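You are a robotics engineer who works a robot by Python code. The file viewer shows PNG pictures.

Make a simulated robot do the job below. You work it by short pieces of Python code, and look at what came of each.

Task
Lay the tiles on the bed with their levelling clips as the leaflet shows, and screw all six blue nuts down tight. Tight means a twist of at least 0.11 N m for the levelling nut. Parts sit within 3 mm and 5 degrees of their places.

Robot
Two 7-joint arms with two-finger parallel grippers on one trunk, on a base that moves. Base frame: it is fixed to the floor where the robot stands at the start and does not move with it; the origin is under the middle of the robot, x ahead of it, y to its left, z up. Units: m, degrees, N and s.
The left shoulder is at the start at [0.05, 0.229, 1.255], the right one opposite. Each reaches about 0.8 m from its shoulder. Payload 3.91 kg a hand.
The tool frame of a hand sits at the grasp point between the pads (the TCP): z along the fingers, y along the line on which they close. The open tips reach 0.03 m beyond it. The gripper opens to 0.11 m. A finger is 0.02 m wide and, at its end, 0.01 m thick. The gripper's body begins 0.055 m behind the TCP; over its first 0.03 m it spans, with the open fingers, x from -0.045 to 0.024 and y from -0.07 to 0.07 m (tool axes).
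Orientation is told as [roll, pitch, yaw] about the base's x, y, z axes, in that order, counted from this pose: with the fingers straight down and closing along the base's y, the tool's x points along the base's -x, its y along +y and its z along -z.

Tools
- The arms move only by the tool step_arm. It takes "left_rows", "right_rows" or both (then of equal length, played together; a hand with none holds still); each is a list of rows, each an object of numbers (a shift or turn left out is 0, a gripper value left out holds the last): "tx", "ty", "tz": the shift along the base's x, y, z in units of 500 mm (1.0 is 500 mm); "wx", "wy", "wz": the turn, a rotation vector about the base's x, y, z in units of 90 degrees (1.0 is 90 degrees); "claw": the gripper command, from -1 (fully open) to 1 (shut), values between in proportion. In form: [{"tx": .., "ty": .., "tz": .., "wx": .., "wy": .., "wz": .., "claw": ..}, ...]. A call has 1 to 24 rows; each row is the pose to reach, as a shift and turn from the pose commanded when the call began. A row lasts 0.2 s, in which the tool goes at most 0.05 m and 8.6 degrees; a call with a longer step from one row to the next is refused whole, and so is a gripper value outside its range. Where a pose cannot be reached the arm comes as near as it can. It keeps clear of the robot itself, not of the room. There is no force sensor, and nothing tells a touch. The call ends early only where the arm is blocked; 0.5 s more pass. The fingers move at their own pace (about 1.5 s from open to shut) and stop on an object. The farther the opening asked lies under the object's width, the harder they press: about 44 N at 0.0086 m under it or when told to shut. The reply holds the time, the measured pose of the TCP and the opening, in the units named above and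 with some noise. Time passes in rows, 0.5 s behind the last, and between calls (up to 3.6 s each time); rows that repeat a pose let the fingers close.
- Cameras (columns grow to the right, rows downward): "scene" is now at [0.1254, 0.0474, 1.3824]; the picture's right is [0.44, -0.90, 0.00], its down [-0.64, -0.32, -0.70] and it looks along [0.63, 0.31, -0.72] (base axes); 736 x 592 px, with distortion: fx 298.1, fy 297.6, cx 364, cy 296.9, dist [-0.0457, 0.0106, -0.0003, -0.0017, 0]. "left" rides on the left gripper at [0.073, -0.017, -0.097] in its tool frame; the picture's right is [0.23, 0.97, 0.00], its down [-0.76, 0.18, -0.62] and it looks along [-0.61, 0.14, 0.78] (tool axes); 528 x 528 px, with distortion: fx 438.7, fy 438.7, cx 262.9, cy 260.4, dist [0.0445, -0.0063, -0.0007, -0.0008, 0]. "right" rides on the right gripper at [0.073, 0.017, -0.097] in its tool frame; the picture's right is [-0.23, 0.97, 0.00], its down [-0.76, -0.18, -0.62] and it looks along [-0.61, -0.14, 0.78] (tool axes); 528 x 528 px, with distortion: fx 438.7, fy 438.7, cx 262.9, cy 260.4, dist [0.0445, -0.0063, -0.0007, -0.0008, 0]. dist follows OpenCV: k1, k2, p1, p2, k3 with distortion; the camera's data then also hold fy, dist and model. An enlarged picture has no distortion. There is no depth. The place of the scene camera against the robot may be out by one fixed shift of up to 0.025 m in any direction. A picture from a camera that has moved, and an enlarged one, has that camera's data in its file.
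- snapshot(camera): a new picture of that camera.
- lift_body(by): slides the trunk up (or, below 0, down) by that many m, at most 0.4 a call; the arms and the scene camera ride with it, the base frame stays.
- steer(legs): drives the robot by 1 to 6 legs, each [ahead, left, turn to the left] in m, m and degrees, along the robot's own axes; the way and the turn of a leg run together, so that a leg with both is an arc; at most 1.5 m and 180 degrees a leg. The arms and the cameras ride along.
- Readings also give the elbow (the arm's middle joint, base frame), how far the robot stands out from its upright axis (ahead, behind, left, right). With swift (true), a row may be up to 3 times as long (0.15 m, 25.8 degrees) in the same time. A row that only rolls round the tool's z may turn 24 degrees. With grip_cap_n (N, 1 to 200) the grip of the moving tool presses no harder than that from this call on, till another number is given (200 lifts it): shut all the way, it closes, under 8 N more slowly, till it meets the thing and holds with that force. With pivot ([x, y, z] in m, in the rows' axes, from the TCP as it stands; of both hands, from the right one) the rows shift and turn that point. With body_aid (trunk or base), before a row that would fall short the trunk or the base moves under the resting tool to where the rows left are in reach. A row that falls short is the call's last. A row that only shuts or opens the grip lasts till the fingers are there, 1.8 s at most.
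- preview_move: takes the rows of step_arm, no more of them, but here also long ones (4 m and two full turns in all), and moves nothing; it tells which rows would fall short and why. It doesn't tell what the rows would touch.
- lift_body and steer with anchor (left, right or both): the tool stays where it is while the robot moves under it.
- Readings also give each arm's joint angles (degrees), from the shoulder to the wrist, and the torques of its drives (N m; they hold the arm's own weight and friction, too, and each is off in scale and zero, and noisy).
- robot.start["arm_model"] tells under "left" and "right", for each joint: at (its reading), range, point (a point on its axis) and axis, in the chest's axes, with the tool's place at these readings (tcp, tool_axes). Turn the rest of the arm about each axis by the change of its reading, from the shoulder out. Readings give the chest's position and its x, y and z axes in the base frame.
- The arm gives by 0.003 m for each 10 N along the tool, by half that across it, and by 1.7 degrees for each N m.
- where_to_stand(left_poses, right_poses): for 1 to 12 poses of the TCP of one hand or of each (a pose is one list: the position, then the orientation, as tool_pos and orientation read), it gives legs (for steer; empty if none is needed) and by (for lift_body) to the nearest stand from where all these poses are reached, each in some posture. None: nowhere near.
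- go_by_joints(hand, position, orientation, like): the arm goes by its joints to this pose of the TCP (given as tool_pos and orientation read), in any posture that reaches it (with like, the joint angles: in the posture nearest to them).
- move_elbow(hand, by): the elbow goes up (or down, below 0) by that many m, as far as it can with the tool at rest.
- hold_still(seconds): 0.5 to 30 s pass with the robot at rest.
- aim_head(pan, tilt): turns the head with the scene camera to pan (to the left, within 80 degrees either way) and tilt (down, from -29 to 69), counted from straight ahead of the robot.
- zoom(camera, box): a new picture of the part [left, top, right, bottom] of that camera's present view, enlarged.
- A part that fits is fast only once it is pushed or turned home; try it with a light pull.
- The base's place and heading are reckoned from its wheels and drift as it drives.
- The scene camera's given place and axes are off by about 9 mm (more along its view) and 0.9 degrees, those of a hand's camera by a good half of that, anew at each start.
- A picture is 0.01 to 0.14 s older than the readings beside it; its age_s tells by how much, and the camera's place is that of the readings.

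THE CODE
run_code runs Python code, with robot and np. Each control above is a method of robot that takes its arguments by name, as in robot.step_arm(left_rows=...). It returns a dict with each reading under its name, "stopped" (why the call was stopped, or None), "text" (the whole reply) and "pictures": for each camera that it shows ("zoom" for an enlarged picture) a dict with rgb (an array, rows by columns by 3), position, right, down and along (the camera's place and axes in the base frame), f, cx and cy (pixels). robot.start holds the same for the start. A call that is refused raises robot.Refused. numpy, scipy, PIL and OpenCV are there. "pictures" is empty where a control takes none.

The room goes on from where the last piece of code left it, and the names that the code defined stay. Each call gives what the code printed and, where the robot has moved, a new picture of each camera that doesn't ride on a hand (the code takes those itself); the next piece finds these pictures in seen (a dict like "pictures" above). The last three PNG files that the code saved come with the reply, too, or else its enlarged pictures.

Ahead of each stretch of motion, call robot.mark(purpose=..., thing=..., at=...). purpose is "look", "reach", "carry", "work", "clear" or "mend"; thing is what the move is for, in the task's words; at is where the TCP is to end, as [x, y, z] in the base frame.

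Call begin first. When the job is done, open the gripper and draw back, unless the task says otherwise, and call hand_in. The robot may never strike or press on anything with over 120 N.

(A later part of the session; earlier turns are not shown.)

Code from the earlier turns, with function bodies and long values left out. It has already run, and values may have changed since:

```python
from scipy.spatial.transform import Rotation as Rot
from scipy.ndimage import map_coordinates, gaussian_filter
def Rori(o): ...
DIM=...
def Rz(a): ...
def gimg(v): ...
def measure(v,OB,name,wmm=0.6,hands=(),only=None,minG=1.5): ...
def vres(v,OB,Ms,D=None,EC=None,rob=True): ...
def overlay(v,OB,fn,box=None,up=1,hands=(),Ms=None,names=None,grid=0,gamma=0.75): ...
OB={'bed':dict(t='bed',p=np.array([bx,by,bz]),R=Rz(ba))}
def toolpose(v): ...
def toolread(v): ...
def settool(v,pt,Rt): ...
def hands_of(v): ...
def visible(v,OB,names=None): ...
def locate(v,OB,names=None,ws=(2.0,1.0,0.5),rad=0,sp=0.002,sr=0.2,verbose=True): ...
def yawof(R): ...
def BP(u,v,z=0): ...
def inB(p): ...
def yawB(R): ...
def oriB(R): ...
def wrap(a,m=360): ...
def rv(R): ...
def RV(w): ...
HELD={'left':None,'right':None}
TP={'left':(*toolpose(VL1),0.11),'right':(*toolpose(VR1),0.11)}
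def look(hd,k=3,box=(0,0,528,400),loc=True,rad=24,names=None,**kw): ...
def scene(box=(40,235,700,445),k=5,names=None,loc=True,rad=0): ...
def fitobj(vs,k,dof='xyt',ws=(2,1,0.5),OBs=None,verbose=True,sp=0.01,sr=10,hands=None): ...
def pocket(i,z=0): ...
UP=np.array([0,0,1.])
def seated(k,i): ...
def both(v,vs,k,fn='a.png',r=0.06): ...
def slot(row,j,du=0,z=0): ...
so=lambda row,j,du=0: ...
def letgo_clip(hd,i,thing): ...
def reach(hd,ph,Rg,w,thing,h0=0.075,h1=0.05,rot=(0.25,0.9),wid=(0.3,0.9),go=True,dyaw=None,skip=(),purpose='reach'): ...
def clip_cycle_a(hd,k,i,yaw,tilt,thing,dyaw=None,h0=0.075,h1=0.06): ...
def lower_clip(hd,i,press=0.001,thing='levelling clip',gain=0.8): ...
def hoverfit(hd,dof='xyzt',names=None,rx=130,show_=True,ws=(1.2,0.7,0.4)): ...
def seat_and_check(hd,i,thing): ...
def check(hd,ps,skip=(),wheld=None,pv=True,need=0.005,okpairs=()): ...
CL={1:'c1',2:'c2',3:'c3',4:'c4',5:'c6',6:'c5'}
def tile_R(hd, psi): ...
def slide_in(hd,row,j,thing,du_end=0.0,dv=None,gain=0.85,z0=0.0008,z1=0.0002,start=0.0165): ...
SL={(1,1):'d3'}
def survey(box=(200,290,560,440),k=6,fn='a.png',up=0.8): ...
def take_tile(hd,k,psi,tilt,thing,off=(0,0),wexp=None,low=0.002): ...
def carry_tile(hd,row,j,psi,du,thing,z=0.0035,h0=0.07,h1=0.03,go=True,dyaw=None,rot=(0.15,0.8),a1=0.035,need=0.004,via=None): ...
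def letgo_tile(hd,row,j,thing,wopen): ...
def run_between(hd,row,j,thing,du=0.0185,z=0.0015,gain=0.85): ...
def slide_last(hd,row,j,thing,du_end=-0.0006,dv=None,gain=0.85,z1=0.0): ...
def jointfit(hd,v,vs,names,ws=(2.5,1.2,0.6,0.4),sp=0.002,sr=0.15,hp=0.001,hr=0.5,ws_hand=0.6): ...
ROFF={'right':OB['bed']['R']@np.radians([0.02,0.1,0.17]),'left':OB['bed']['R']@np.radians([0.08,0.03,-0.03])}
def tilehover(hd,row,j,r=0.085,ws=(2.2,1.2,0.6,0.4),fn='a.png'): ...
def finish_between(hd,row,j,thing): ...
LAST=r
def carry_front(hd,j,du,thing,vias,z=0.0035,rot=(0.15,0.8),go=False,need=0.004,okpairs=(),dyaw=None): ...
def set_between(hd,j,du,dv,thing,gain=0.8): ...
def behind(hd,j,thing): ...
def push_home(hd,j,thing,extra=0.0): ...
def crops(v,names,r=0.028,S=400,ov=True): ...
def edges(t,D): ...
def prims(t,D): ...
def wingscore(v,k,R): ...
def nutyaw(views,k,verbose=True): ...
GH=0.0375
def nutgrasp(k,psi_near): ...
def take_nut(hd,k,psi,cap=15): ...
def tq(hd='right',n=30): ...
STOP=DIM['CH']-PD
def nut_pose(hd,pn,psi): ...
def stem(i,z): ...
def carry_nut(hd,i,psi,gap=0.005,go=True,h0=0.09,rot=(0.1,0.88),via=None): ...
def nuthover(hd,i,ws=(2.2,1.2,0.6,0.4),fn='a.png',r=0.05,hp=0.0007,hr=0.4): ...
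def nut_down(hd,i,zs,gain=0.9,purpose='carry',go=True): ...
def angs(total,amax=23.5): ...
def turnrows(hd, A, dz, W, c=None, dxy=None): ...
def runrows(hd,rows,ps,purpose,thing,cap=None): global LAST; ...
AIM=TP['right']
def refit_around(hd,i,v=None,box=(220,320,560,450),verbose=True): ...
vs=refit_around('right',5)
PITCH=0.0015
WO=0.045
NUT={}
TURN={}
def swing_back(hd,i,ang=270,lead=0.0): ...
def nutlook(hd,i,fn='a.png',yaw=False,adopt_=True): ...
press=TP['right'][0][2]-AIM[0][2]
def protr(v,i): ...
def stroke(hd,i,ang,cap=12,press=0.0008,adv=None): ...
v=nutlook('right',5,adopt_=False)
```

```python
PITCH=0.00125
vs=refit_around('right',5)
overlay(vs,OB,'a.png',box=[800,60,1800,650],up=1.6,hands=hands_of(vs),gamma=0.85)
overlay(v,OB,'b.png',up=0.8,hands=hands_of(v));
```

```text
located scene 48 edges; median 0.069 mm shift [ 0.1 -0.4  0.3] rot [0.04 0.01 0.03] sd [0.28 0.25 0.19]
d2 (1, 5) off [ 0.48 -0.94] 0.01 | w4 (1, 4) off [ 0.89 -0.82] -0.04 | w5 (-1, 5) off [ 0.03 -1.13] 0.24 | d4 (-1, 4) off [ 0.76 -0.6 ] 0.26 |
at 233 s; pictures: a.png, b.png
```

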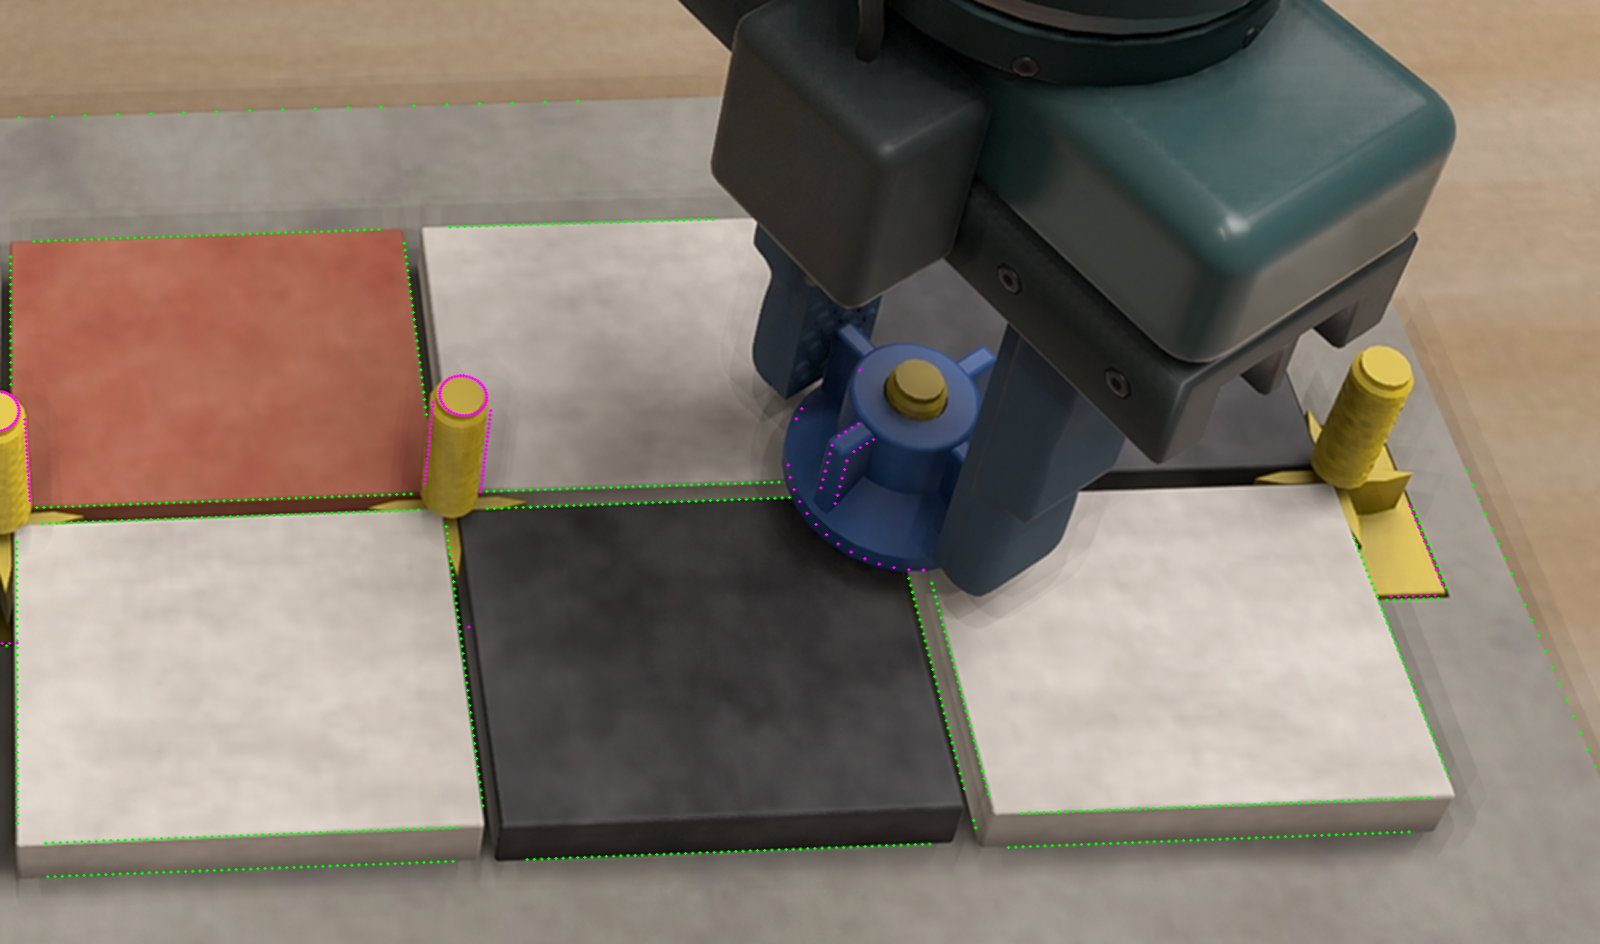

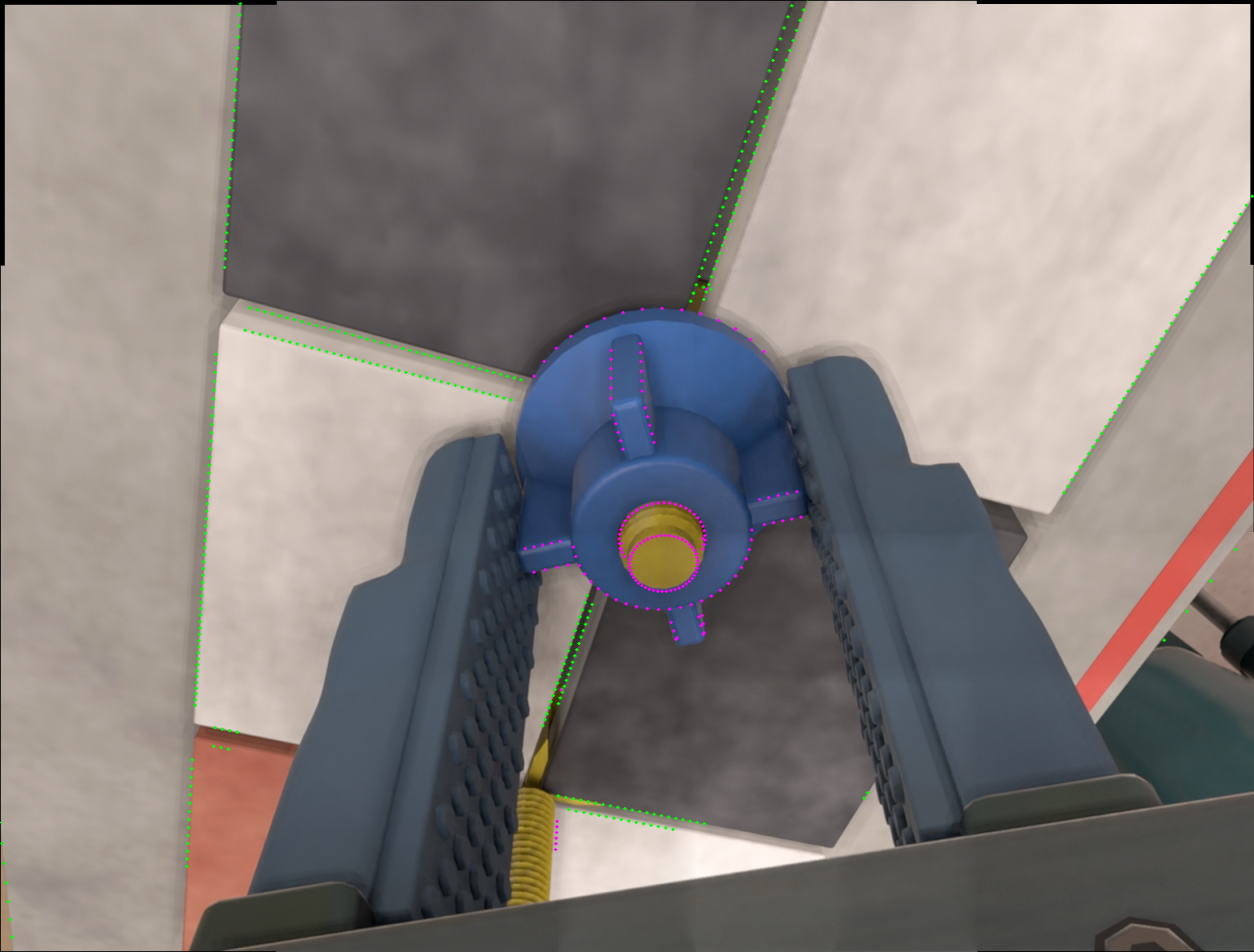

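```python
import time
def fullfit(hd,i,ws=(1.5,0.7,0.4),fn='a.png',yaw=False,adopt_=True,verbose=True,nutfree=True):
    k=NUT.get(i) if nutfree else None; h=HELD[hd]; t0=time.time()
    tiles=[SL[r_,j] for r_ in(1,-1) for j in(i-1,i) if (r_,j) in SL]; clips=[CL[j] for j in(i-1,i+1) if j in CL and j not in NUT]+([] if i in NUT else [CL[i]])
    nuts=[NUT[j] for j in(i-1,i+1) if j in NUT]
    v=look(hd,loc=False); vs=scene(box=(220,320,560,450),k=6,loc=False)
    fixed=[n for n in OB if n not in tiles+clips+nuts+[k,CL[i]]+[CL[j] for j in NUT] and (not h or n!=h[0])]
    locate(vs,OB,fixed,ws=(1.5,0.6),verbose=False); locate(v,OB,[n for n in fixed if OB[n]['t']!='nut']+tiles+clips,sp=0.002,sr=0.25,verbose=False)
    Rrd=RV(ROFF[hd])@Rot.from_matrix([toolread(v)[1],Rori(v.rd[hd+'_orientation'])]).mean().as_matrix()
    old=OB[k] if k else None
    if k:
        OB[k]=dict(OB[k]); OB[k]['R']=Rz(yawof(OB[k]['R'])); OB[k]['ontable']=False
        if yaw: nutyaw([v],k)
        fitobj([v],k,dof='xyzt',ws=(1.5,0.7),sp=0.001,sr=4,verbose=False)
    free=[(n,[0,1,5],[0.0007,0.0007,0.01]) for n in tiles]+[(n,[0,1],[0.0005,0.0005]) for n in clips]+[(n,[0,1],[0.0005,0.0005]) for n in nuts]+([(k,[0,1,2,5],[0.001,0.001,0.001,0.1])] if k else [])
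    for n,_,_ in free: OB[n]=dict(OB[n])
    base={n:(OB[n]['p'].copy(),OB[n]['R'].copy()) for n,_,_ in free}; pa,Ra=toolpose(v); ps_,Rs_=vs.pos.copy(),vs.R.copy(); off=np.cumsum([12]+[len(f[1]) for f in free])
    sig=np.concatenate([[0.002]*3,[1]*3,[0.001]*3,[0.002]*3]+[f[2] for f in free]); x=np.zeros(len(sig))
    def put(x):
        settool(v,pa+x[:3],RV(x[3:6])@Ra); vs.pos=ps_+x[6:9]; vs.R=RV(x[9:12])@Rs_
        for (n,idx,_),o in zip(free,off):
            y=np.zeros(6); y[idx]=x[o:o+len(idx)]; OB[n]['p']=base[n][0]+y[:3]; OB[n]['R']=Rz(y[5])@base[n][1]
    use=fixed+[f[0] for f in free]
    for w in ws:
        put(x); p,R=toolpose(v); vs.hands=[(p,R,LAST[hd+'_width']) if h_==hd else (TP[h_][0],TP[h_][1],LAST[h_+'_width']) for h_ in TP]
        blocks=[(u,n,measure(u,OB,n,w,hands_of(u))) for u in(v,vs) for n in visible(u,OB,use)]; blocks=[b for b in blocks if b[2]]; EC={}
        dep=lambda u,n:(list(range(6)) if u is v else list(range(6,12)))+sum([list(range(o,o+len(f[1]))) for f,o in zip(free,off) if f[0]==n],[])
        for it in range(3):
            put(x); r0=[vres(u,OB,M,EC=EC,rob=False) for u,n,M in blocks]; o_=np.r_[0,np.cumsum([len(r) for r in r0])]; J=np.zeros((o_[-1],len(x))); D_=[dep(u,n) for u,n,M in blocks]
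            for c in range(len(x)):
                y=x.copy(); y[c]+=1e-6; put(y)
                for b,(u,n,M) in enumerate(blocks):
                    if c in D_[b]: J[o_[b]:o_[b+1],c]=(vres(u,OB,M,EC=EC,rob=False)-r0[b])/1e-6
            r=np.concatenate(r0); wt=1/(1+(r/(2.0 if w>1 and it<2 else 0.8))**2); P=1/sig**2; g=P*x
            P[3:6]=1/np.radians(0.15)**2; g[3:6]=P[3:6]*rv(RV(x[3:6])@Ra@Rrd.T)
            Hs=(J*wt[:,None]).T@J+np.diag(P); x=x-np.linalg.solve(Hs,(J*wt[:,None]).T@r+g)
    put(x); pt,Rt=toolpose(v); B=OB['bed']['R']
    for j in NUT:
        if j==i and not k: continue
        OB[CL[j]]=dict(OB[CL[j]]); OB[CL[j]]['p']=np.r_[OB[NUT[j]]['p'][:2],OB[CL[j]]['p'][2]]
    S=' '.join('%s(%.1f,%.1f,%.1f°)'%(n,*((inB(OB[n]['p'])-inB(slot(*rj)))[:2]*1000),wrap(yawB(OB[n]['R']),180)) for rj,n in SL.items() if n in tiles)
    v.dev=pt-TP[hd][0]
    if verbose:
        print('  tiles',S,'| med %.2f'%np.median(np.abs(r)),'hand-aim',np.round(B.T@v.dev*1000,2),'ori',np.round(oriB(Rt),2))
        if k: print('  nut off pocket',np.round((inB(OB[k]['p'])-inB(pocket(i,0)))[:2]*1000,2),'z %.2f'%(inB(OB[k]['p'])[2]*1000),'yaw %.1f (expected %.1f)'%(yawB(OB[k]['R'])%90,yawB(old['R'])%90),'in hand',np.round(Rt.T@(OB[k]['p']-pt)*1000,2),'rel yaw %.1f'%wrap(yawB(OB[k]['R'])-oriB(Rt)[2],90))
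    if adopt_: TP[hd]=(pt,Rt,TP[hd][2])
    if h and k==h[0]: HELD[hd]=(k,TP[hd][1].T@(OB[k]['p']-TP[hd][0]),TP[hd][1].T@OB[k]['R'])
    if fn: both(v,vs,k or CL[i],fn=fn,r=0.075)
    return v,vs
v,vs=fullfit('right',5,adopt_=False); protr(v,5)
```

```text
tiles d2(0.4,-0.9,-0.3°) w4(0.8,-0.1,-0.2°) w5(0.1,-1.2,0.0°) d4(0.8,-0.0,0.4°) | med 0.12 hand-aim [0.97 0.16 0.2 ] ori [  0.17   0.   120.08]
  nut off pocket [0.9  0.48] z 14.94 yaw 30.2 (expected 30.2) in hand [-0.74 -0.04 37.65] rel yaw 0.1
  stem stands out 4.4 mm (side 0.1, score 31.0) -> gap to tiles 4.54
at 233 s; pictures: a.png
```

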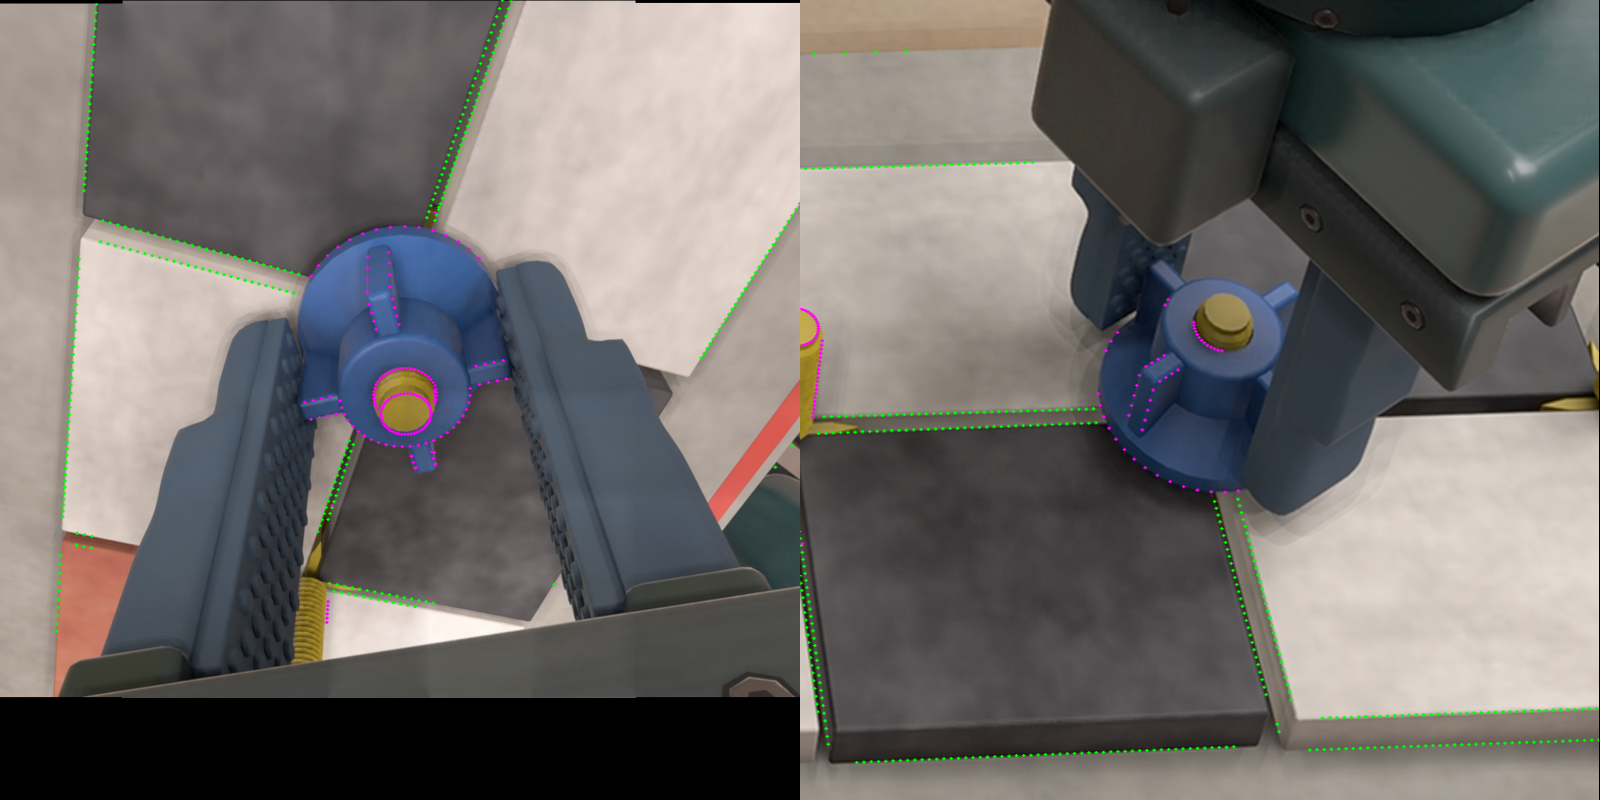

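```python
DR=np.array([0.0007,0.0,0])
def stroke(hd,i,ang,cap=12,press=0.0007,adv=None,tail=0):
    k=NUT[i]; p0,R0,w0=TP[hd]; d=OB[k]['p']-p0; d[2]=0; B=OB['bed']['R']
    q=inB(OB[k]['p'])-inB(pocket(i,0)); home=-B@np.r_[q[:2],0]*0.5     # lean a little toward the pocket's middle
    ey=R0[:,1].copy(); ey[2]=0; ey/=np.linalg.norm(ey)
    pre=d if np.linalg.norm(d)>0.0011 else 0*d
    hp=(d-pre); hp=hp-ey*(hp@ey)        # what stays off centre along the pads
    A=list(angs(-ang)); adv=PITCH*ang/360 if adv is None else adv
    L=([(0,0,w0,pre)] if pre.any() else [])+[(0,0,0.0,pre)]
    for n,a in enumerate(A):
        g=min(1,(n+1)/2); L.append((a,-g*press-adv*a/A[-1],0.0,pre+g*(d-pre+home-hp)+hp-Rz(np.radians(a))@hp-B@DR*(-a/270)))
    rows,ps=turnrows(hd,[l[0] for l in L],[l[1] for l in L],[l[2] for l in L],dxy=[l[3] for l in L])
    r=runrows(hd,rows,ps,'work','blue nut',cap=cap); TURN[i]+=ang
    OB[k]=dict(OB[k]); OB[k]['R']=Rz(np.radians(-ang))@OB[k]['R']; OB[k]['p']=OB[k]['p']-adv*UP+home; return r
def cycle(hd,i,ang=270,back=270,cap=12,**kw):
    swing_back(hd,i,back); v,vs=fullfit(hd,i,fn='b.png'); protr(v,i)
    stroke(hd,i,ang,cap=cap,**kw); v,vs=fullfit(hd,i,adopt_=False); h=protr(v,i); print('  turned',TURN[i]); return v,h
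OB['n5']['p'][2]=BP(0,0,0.0157)[2]
v,h=cycle('right',5)
```

```text
t 236.6 right 14 rows; read-aim [0.  2.1 0.9] [-0.1   0.06  0.22] w 0.0458 q [94.9, 64.4, -114.0, 124.1, -99.3, 72.5, -129.5] tq [7.77, 0.26, 5.28, 1.49, 0.24, 0.01, 0.17] 
  tiles d2(0.5,-1.0,-0.2°) w4(0.9,0.0,-0.2°) w5(0.0,-1.1,0.0°) d4(0.6,0.3,0.0°) | med 0.14 hand-aim [-0.48 -0.29 -0.61] ori [ 0.17 -0.06 30.45]
  nut off pocket [0.5  0.32] z 15.49 yaw 30.3 (expected 30.2) in hand [-0.09 -0.03 37.1 ] rel yaw -0.1
  stem stands out 4.4 mm (side 0.0, score 36.7) -> gap to tiles 4.54
t 240.5 right 14 rows; read-aim [-0.3  2.2  2.2] [-0.09 -0.36 -0.39] w 0.0356 q [87.3, 65.6, -105.0, 124.6, -101.3, 76.4, 140.7] tq [7.83, 1.23, 5.56, 1.17, 0.21, 0.01, 0.24] 
  tiles d2(0.5,-0.9,-0.4°) w4(0.9,-0.0,-0.2°) w5(0.1,-1.1,0.0°) d4(0.8,-0.0,0.3°) | med 0.11 hand-aim [ 0.83 -0.05  0.25] ori [ -0.02   0.2  120.13]
  nut off pocket [0.37 0.  ] z 14.18 yaw 30.1 (expected 30.3) in hand [-0.17  0.08 37.02] rel yaw -0.1
  stem stands out 5.6 mm (side 0.1, score 30.8) -> gap to tiles 3.34
  turned 840
at 240 s; pictures: scene, b.png, a.png
```

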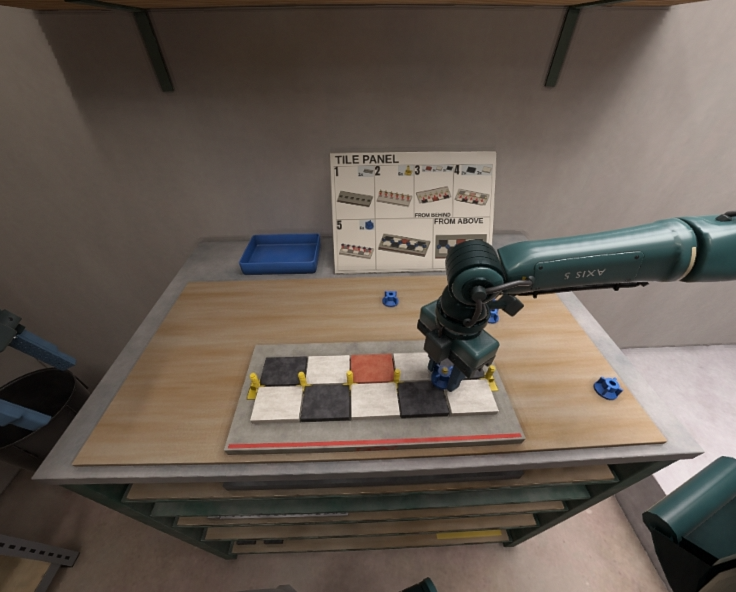

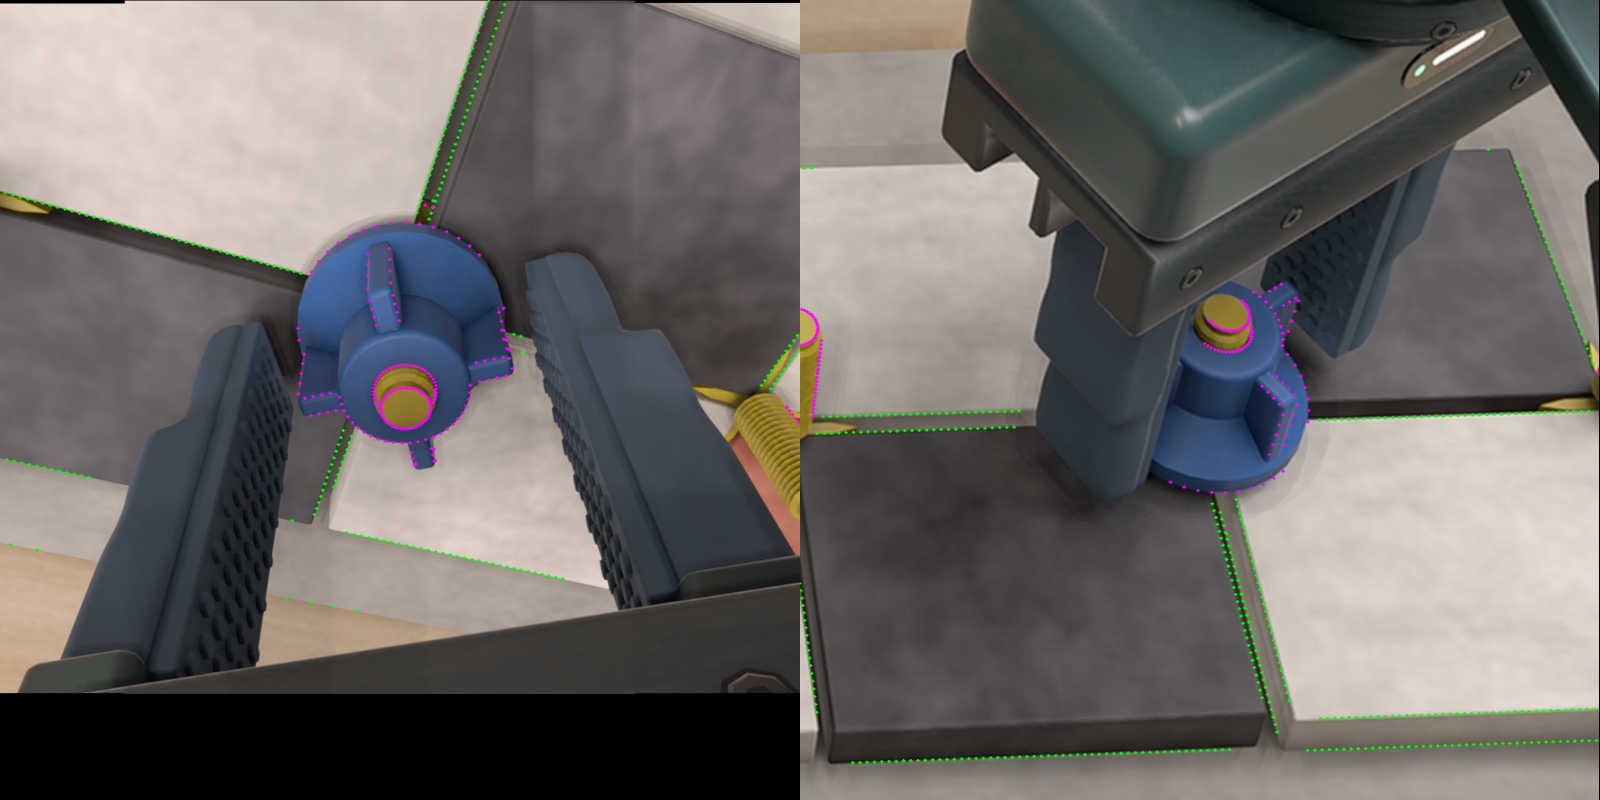

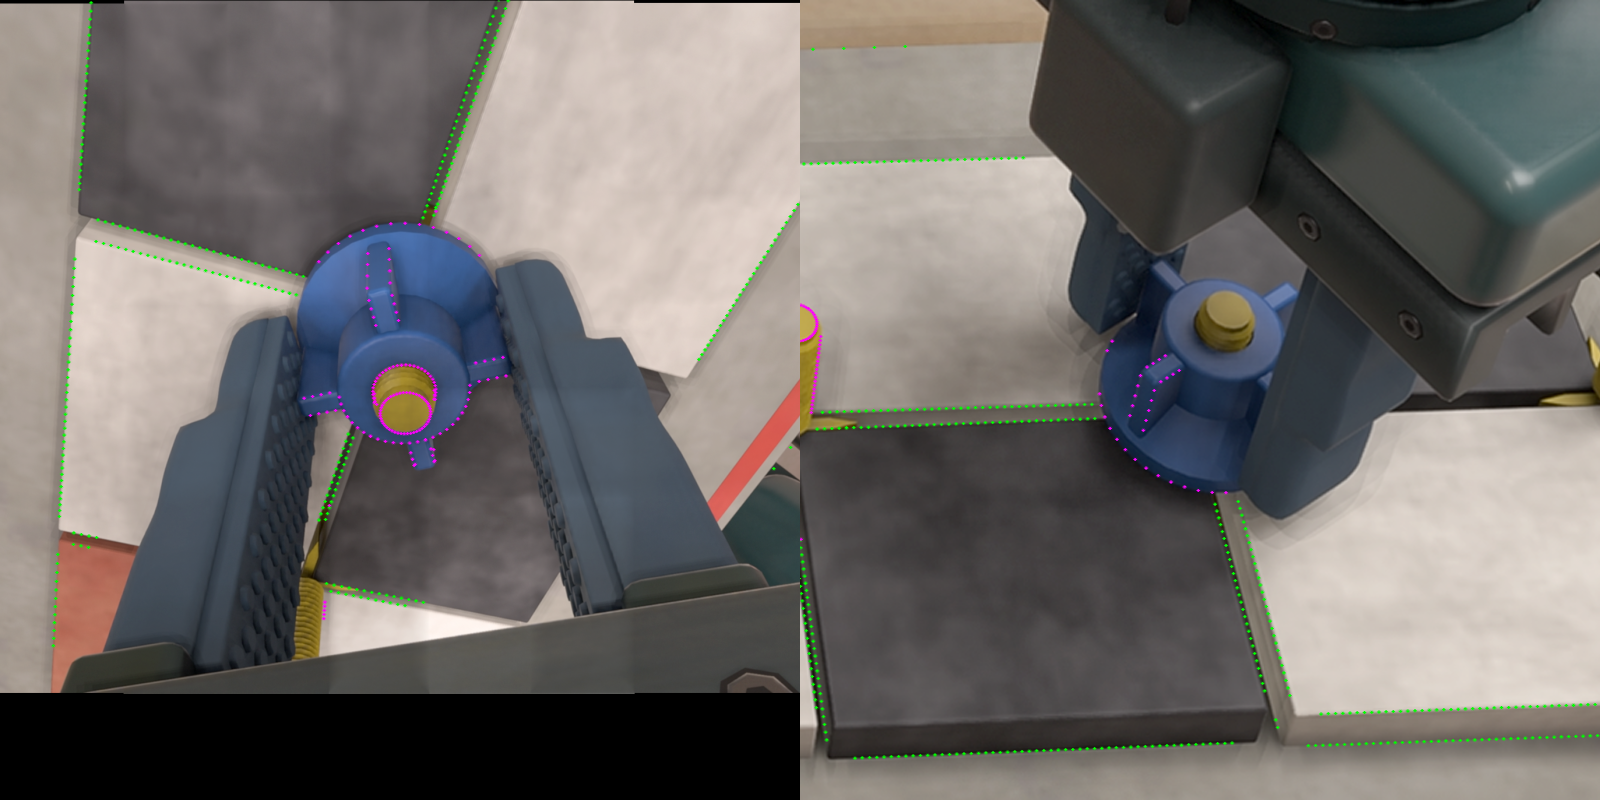

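```python
PITCH=0.0015
def relyaw(hd,i,v): return wrap(yawB(OB[NUT[i]]['R'])-oriB(toolpose(v)[1])[2],90)
for n in range(2):
    v,h=cycle('right',5)
    if abs(relyaw('right',5,v))>1.5 or LAST['right_width']<0.0345: break
```

```text
t 243.9 right 14 rows; read-aim [0.5 3.1 1.2] [ 0.05 -0.02 -0.29] w 0.0454 q [95.0, 64.4, -114.2, 124.1, -99.5, 72.3, -129.1] tq [8.05, 0.38, 5.29, 1.35, 0.26, 0.0, 0.13] 
  tiles d2(0.6,-1.0,-0.3°) w4(0.9,0.0,-0.1°) w5(0.0,-1.1,0.0°) d4(0.7,0.0,0.4°) | med 0.13 hand-aim [0.24 0.35 0.1 ] ori [ 0.15 -0.18 30.21]
  nut off pocket [ 0.21 -0.15] z 14.24 yaw 30.5 (expected 30.1) in hand [ 0.71 -0.33 37.54] rel yaw 0.3
  stem stands out 5.6 mm (side 0.0, score 36.3) -> gap to tiles 3.34
t 247.9 right 14 rows; read-aim [-0.2  3.5  1.8] [-0.28  0.13 -0.15] w 0.0354 q [87.0, 65.2, -105.2, 124.0, -101.0, 76.2, 140.5] tq [7.88, 0.91, 5.18, 0.56, -0.13, -0.07, 0.2] 
  tiles d2(0.8,-0.5,-0.1°) w4(0.9,0.4,0.0°) w5(0.1,-1.1,-0.0°) d4(0.8,-0.1,0.5°) | med 0.14 hand-aim [1.   0.34 0.52] ori [  0.22   0.36 120.27]
  nut off pocket [0.34 0.  ] z 13.17 yaw 30.4 (expected 30.5) in hand [ 0.56  0.05 37.31] rel yaw 0.1
  stem stands out 6.8 mm (side 0.1, score 30.3) -> gap to tiles 2.14
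  turned 1110
t 251.4 right 14 rows; read-aim [-0.5  3.3  0.6] [0.08 0.37 0.15] w 0.0454 q [94.8, 64.1, -114.7, 123.8, -99.6, 71.9, -129.3] tq [7.63, 0.24, 5.31, 1.43, 0.23, -0.06, 0.16] 
  tiles d2(0.6,-1.0,-0.3°) w4(1.0,0.0,-0.1°) w5(0.1,-1.1,-0.0°) d4(0.5,0.3,-0.1°) | med 0.14 hand-aim [-0.2   0.44  0.14] ori [ 0.23  0.05 30.37]
  nut off pocket [ 0.11 -0.27] z 13.17 yaw 30.7 (expected 30.4) in hand [ 0.35 -0.75 37.64] rel yaw 0.3
  stem stands out 6.7 mm (side 0.0, score 34.8) -> gap to tiles 2.24
t 255.5 right 14 rows; read-aim [-0.5  2.1  0.5] [-0.05 -0.41 -0.41] w 0.0353 q [87.4, 65.5, -105.2, 124.6, -101.3, 76.4, 141.1] tq [7.48, 1.3, 5.22, 1.2, 0.26, 0.13, 0.2] 
  tiles d2(0.5,-0.9,-0.4°) w4(0.9,-0.0,-0.1°) w5(0.1,-1.1,-0.0°) d4(0.7,-0.1,0.3°) | med 0.11 hand-aim [0.94 0.11 0.23] ori [  0.     0.31 120.02]
  nut off pocket [ 0.4  -0.29] z 11.94 yaw 31.4 (expected 30.7) in hand [ 0.48  0.04 37.28] rel yaw 1.4
  stem stands out 7.9 mm (side 0.1, score 29.3) -> gap to tiles 1.04
  turned 1380
at 255 s; pictures: scene, b.png, a.png
```

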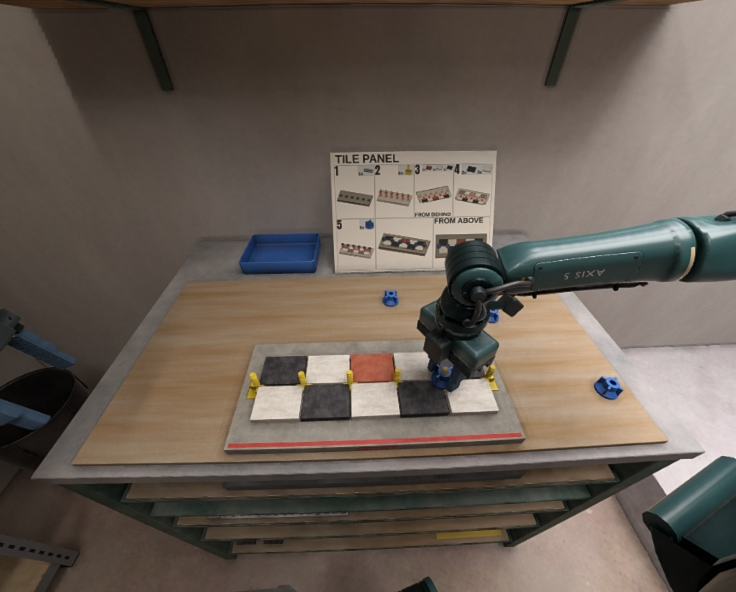

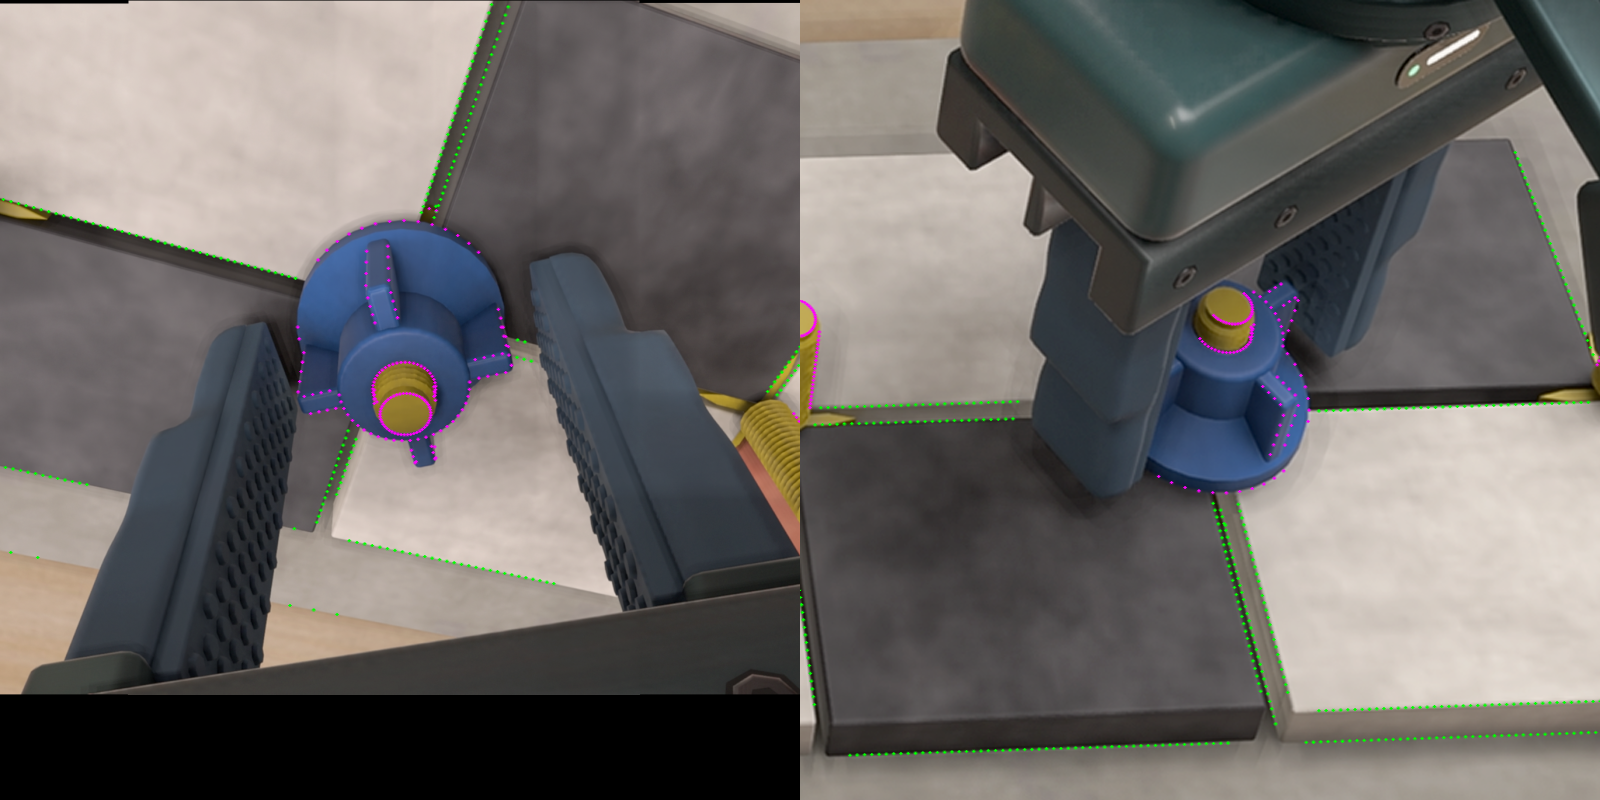

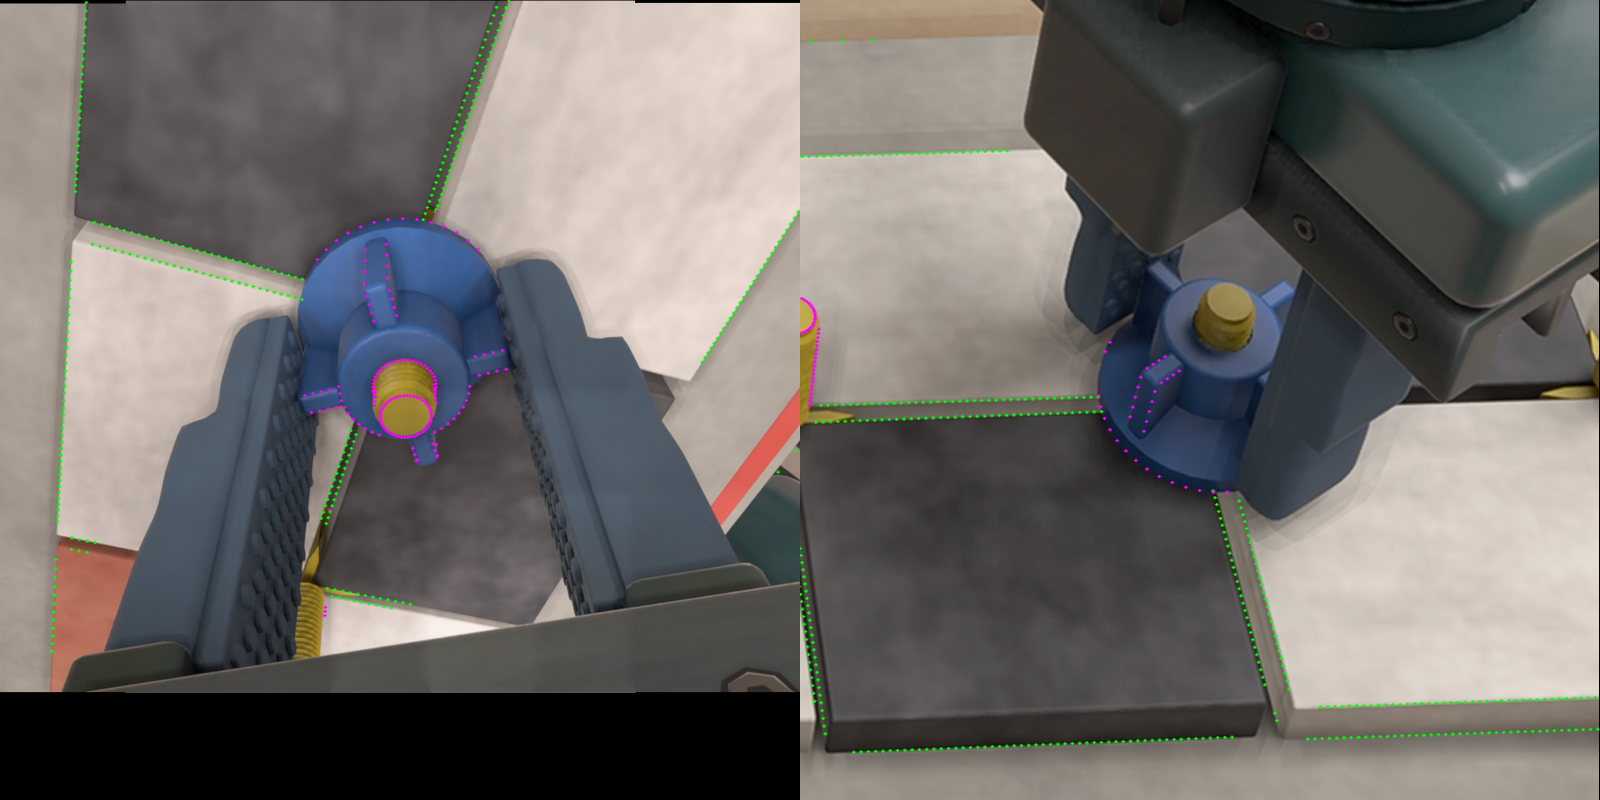

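```python
swing_back('right',5,270); v,vs=fullfit('right',5,fn='b.png'); protr(v,5)
stroke('right',5,60); v,vs=fullfit('right',5,adopt_=False,yaw=True); h=protr(v,5); print(TURN)
```

```text
t 259.0 right 14 rows; read-aim [0.4 1.6 2. ] [ 0.17  0.04 -0.11] w 0.0443 q [97.2, 64.3, -116.4, 124.2, -98.5, 71.7, -129.5] tq [7.71, -0.37, 5.29, 1.13, 0.2, 0.0, 0.22] 
  tiles d2(0.6,-1.0,-0.3°) w4(0.9,0.0,-0.1°) w5(0.1,-1.1,-0.0°) d4(0.6,0.1,0.2°) | med 0.14 hand-aim [ 0.06 -1.02  0.42] ori [ 0.22  0.04 30.4 ]
  nut off pocket [ 0.04 -0.43] z 12.13 yaw 32.0 (expected 31.4) in hand [-0.11  0.82 37.74] rel yaw 1.6
  stem stands out 7.8 mm (side 0.0, score 34.2) -> gap to tiles 1.14
t 261.0 right 5 rows; read-aim [1.7 2.2 2.9] [-0.16  0.16 -0.54] w 0.0352 q [93.3, 64.5, -112.8, 124.0, -100.1, 72.8, -69.0] tq [6.73, 0.51, 4.85, 1.53, 0.22, -0.28, 0.26] 
n5 yaw 61.0 score 20.4 median 8.5
  tiles d2(0.4,-1.0,-0.4°) w4(0.8,-0.0,-0.2°) w5(-0.0,-1.2,0.0°) d4(0.6,-0.4,-0.0°) | med 0.12 hand-aim [0.71 0.68 0.74] ori [ -0.13   0.18 -29.95]
  nut off pocket [0.31 0.51] z 12.20 yaw 62.6 (expected 62.0) in hand [ 0.05 -0.01 37.46] rel yaw 2.5
  stem stands out 8.2 mm (side 0.0, score 39.4) -> gap to tiles 0.74
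{5: 1440}
at 261 s; pictures: scene, b.png, a.png
```

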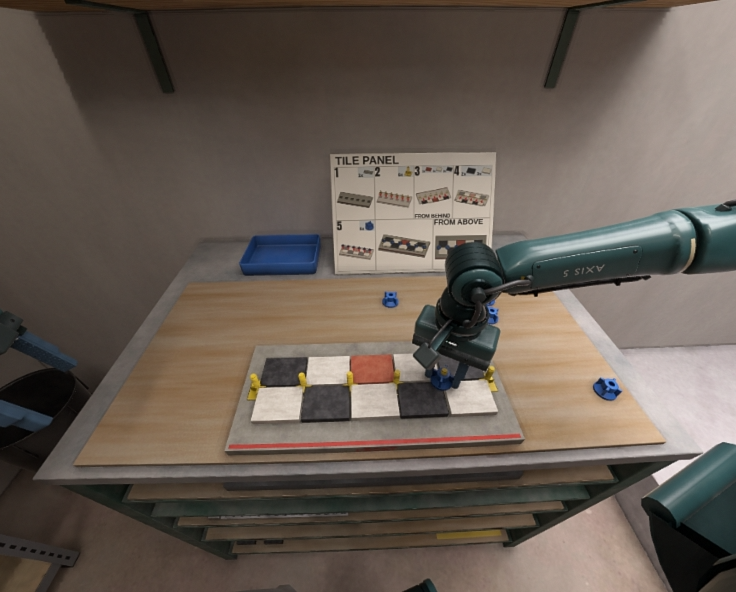

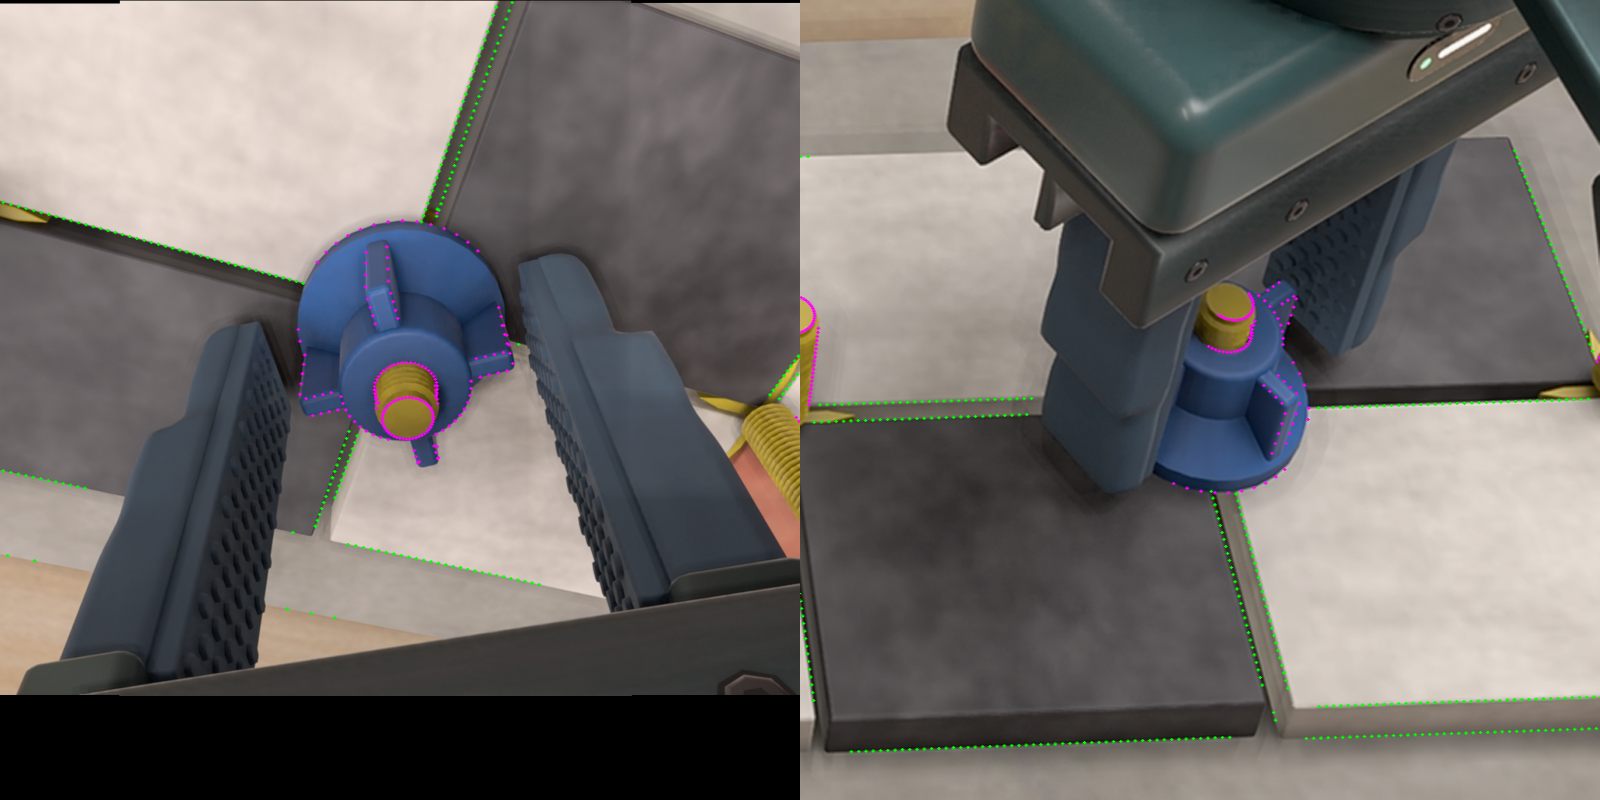

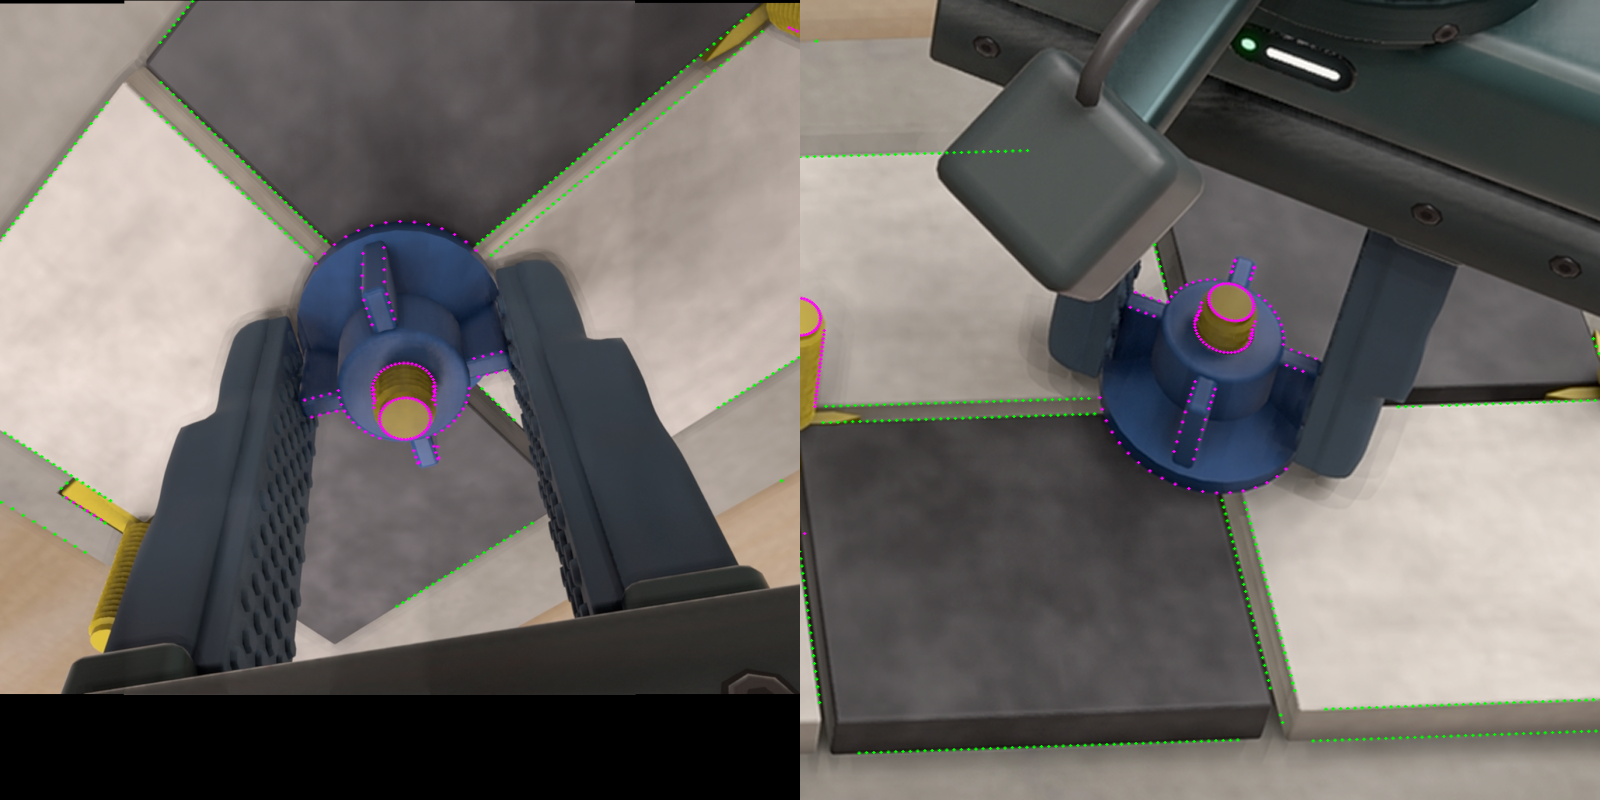

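```python
def more(hd,i,ang,cap=None,adv=None):
    k=NUT[i]; A=list(angs(-ang,amax=20)); adv=PITCH*ang/360 if adv is None else adv
    rows,ps=turnrows(hd,A,[-adv*a/A[-1] for a in A],[0.0]*len(A))
    r=runrows(hd,rows,ps,'work','blue nut',cap=cap); TURN[i]+=ang
    OB[k]=dict(OB[k]); OB[k]['R']=Rz(np.radians(-ang))@OB[k]['R']; return r
for n in range(3):
    more('right',5,45); v,vs=fullfit('right',5,adopt_=False,yaw=True); h=protr(v,5); print(TURN)
    if abs(relyaw('right',5,v))>7 or LAST['right_joint torques'][6]>0.4: break
```

```text
t 262.1 right 4 rows; read-aim [-0.8  3.   1.8] [ 0.31  0.21 -0.04] w 0.0344 q [91.9, 64.8, -111.4, 124.2, -100.6, 73.0, -24.1] tq [7.3, 0.68, 5.27, 1.2, 0.07, -0.29, 0.28] 
n5 yaw 36.6 score 21.8 median 9.6
  tiles d2(0.3,-1.3,-0.4°) w4(0.9,-0.0,-0.1°) w5(-0.4,-1.0,-0.6°) d4(1.0,0.4,-0.5°) | med 0.12 hand-aim [0.07 1.85 0.1 ] ori [  0.12   0.11 -74.64]
  nut off pocket [0.23 0.35] z 12.03 yaw 36.0 (expected 17.6) in hand [-1.44 -0.07 36.79] rel yaw 20.7
  stem stands out 8.0 mm (side 0.0, score 37.3) -> gap to tiles 0.94
{5: 1485}
at 262 s; pictures: scene, a.png
```

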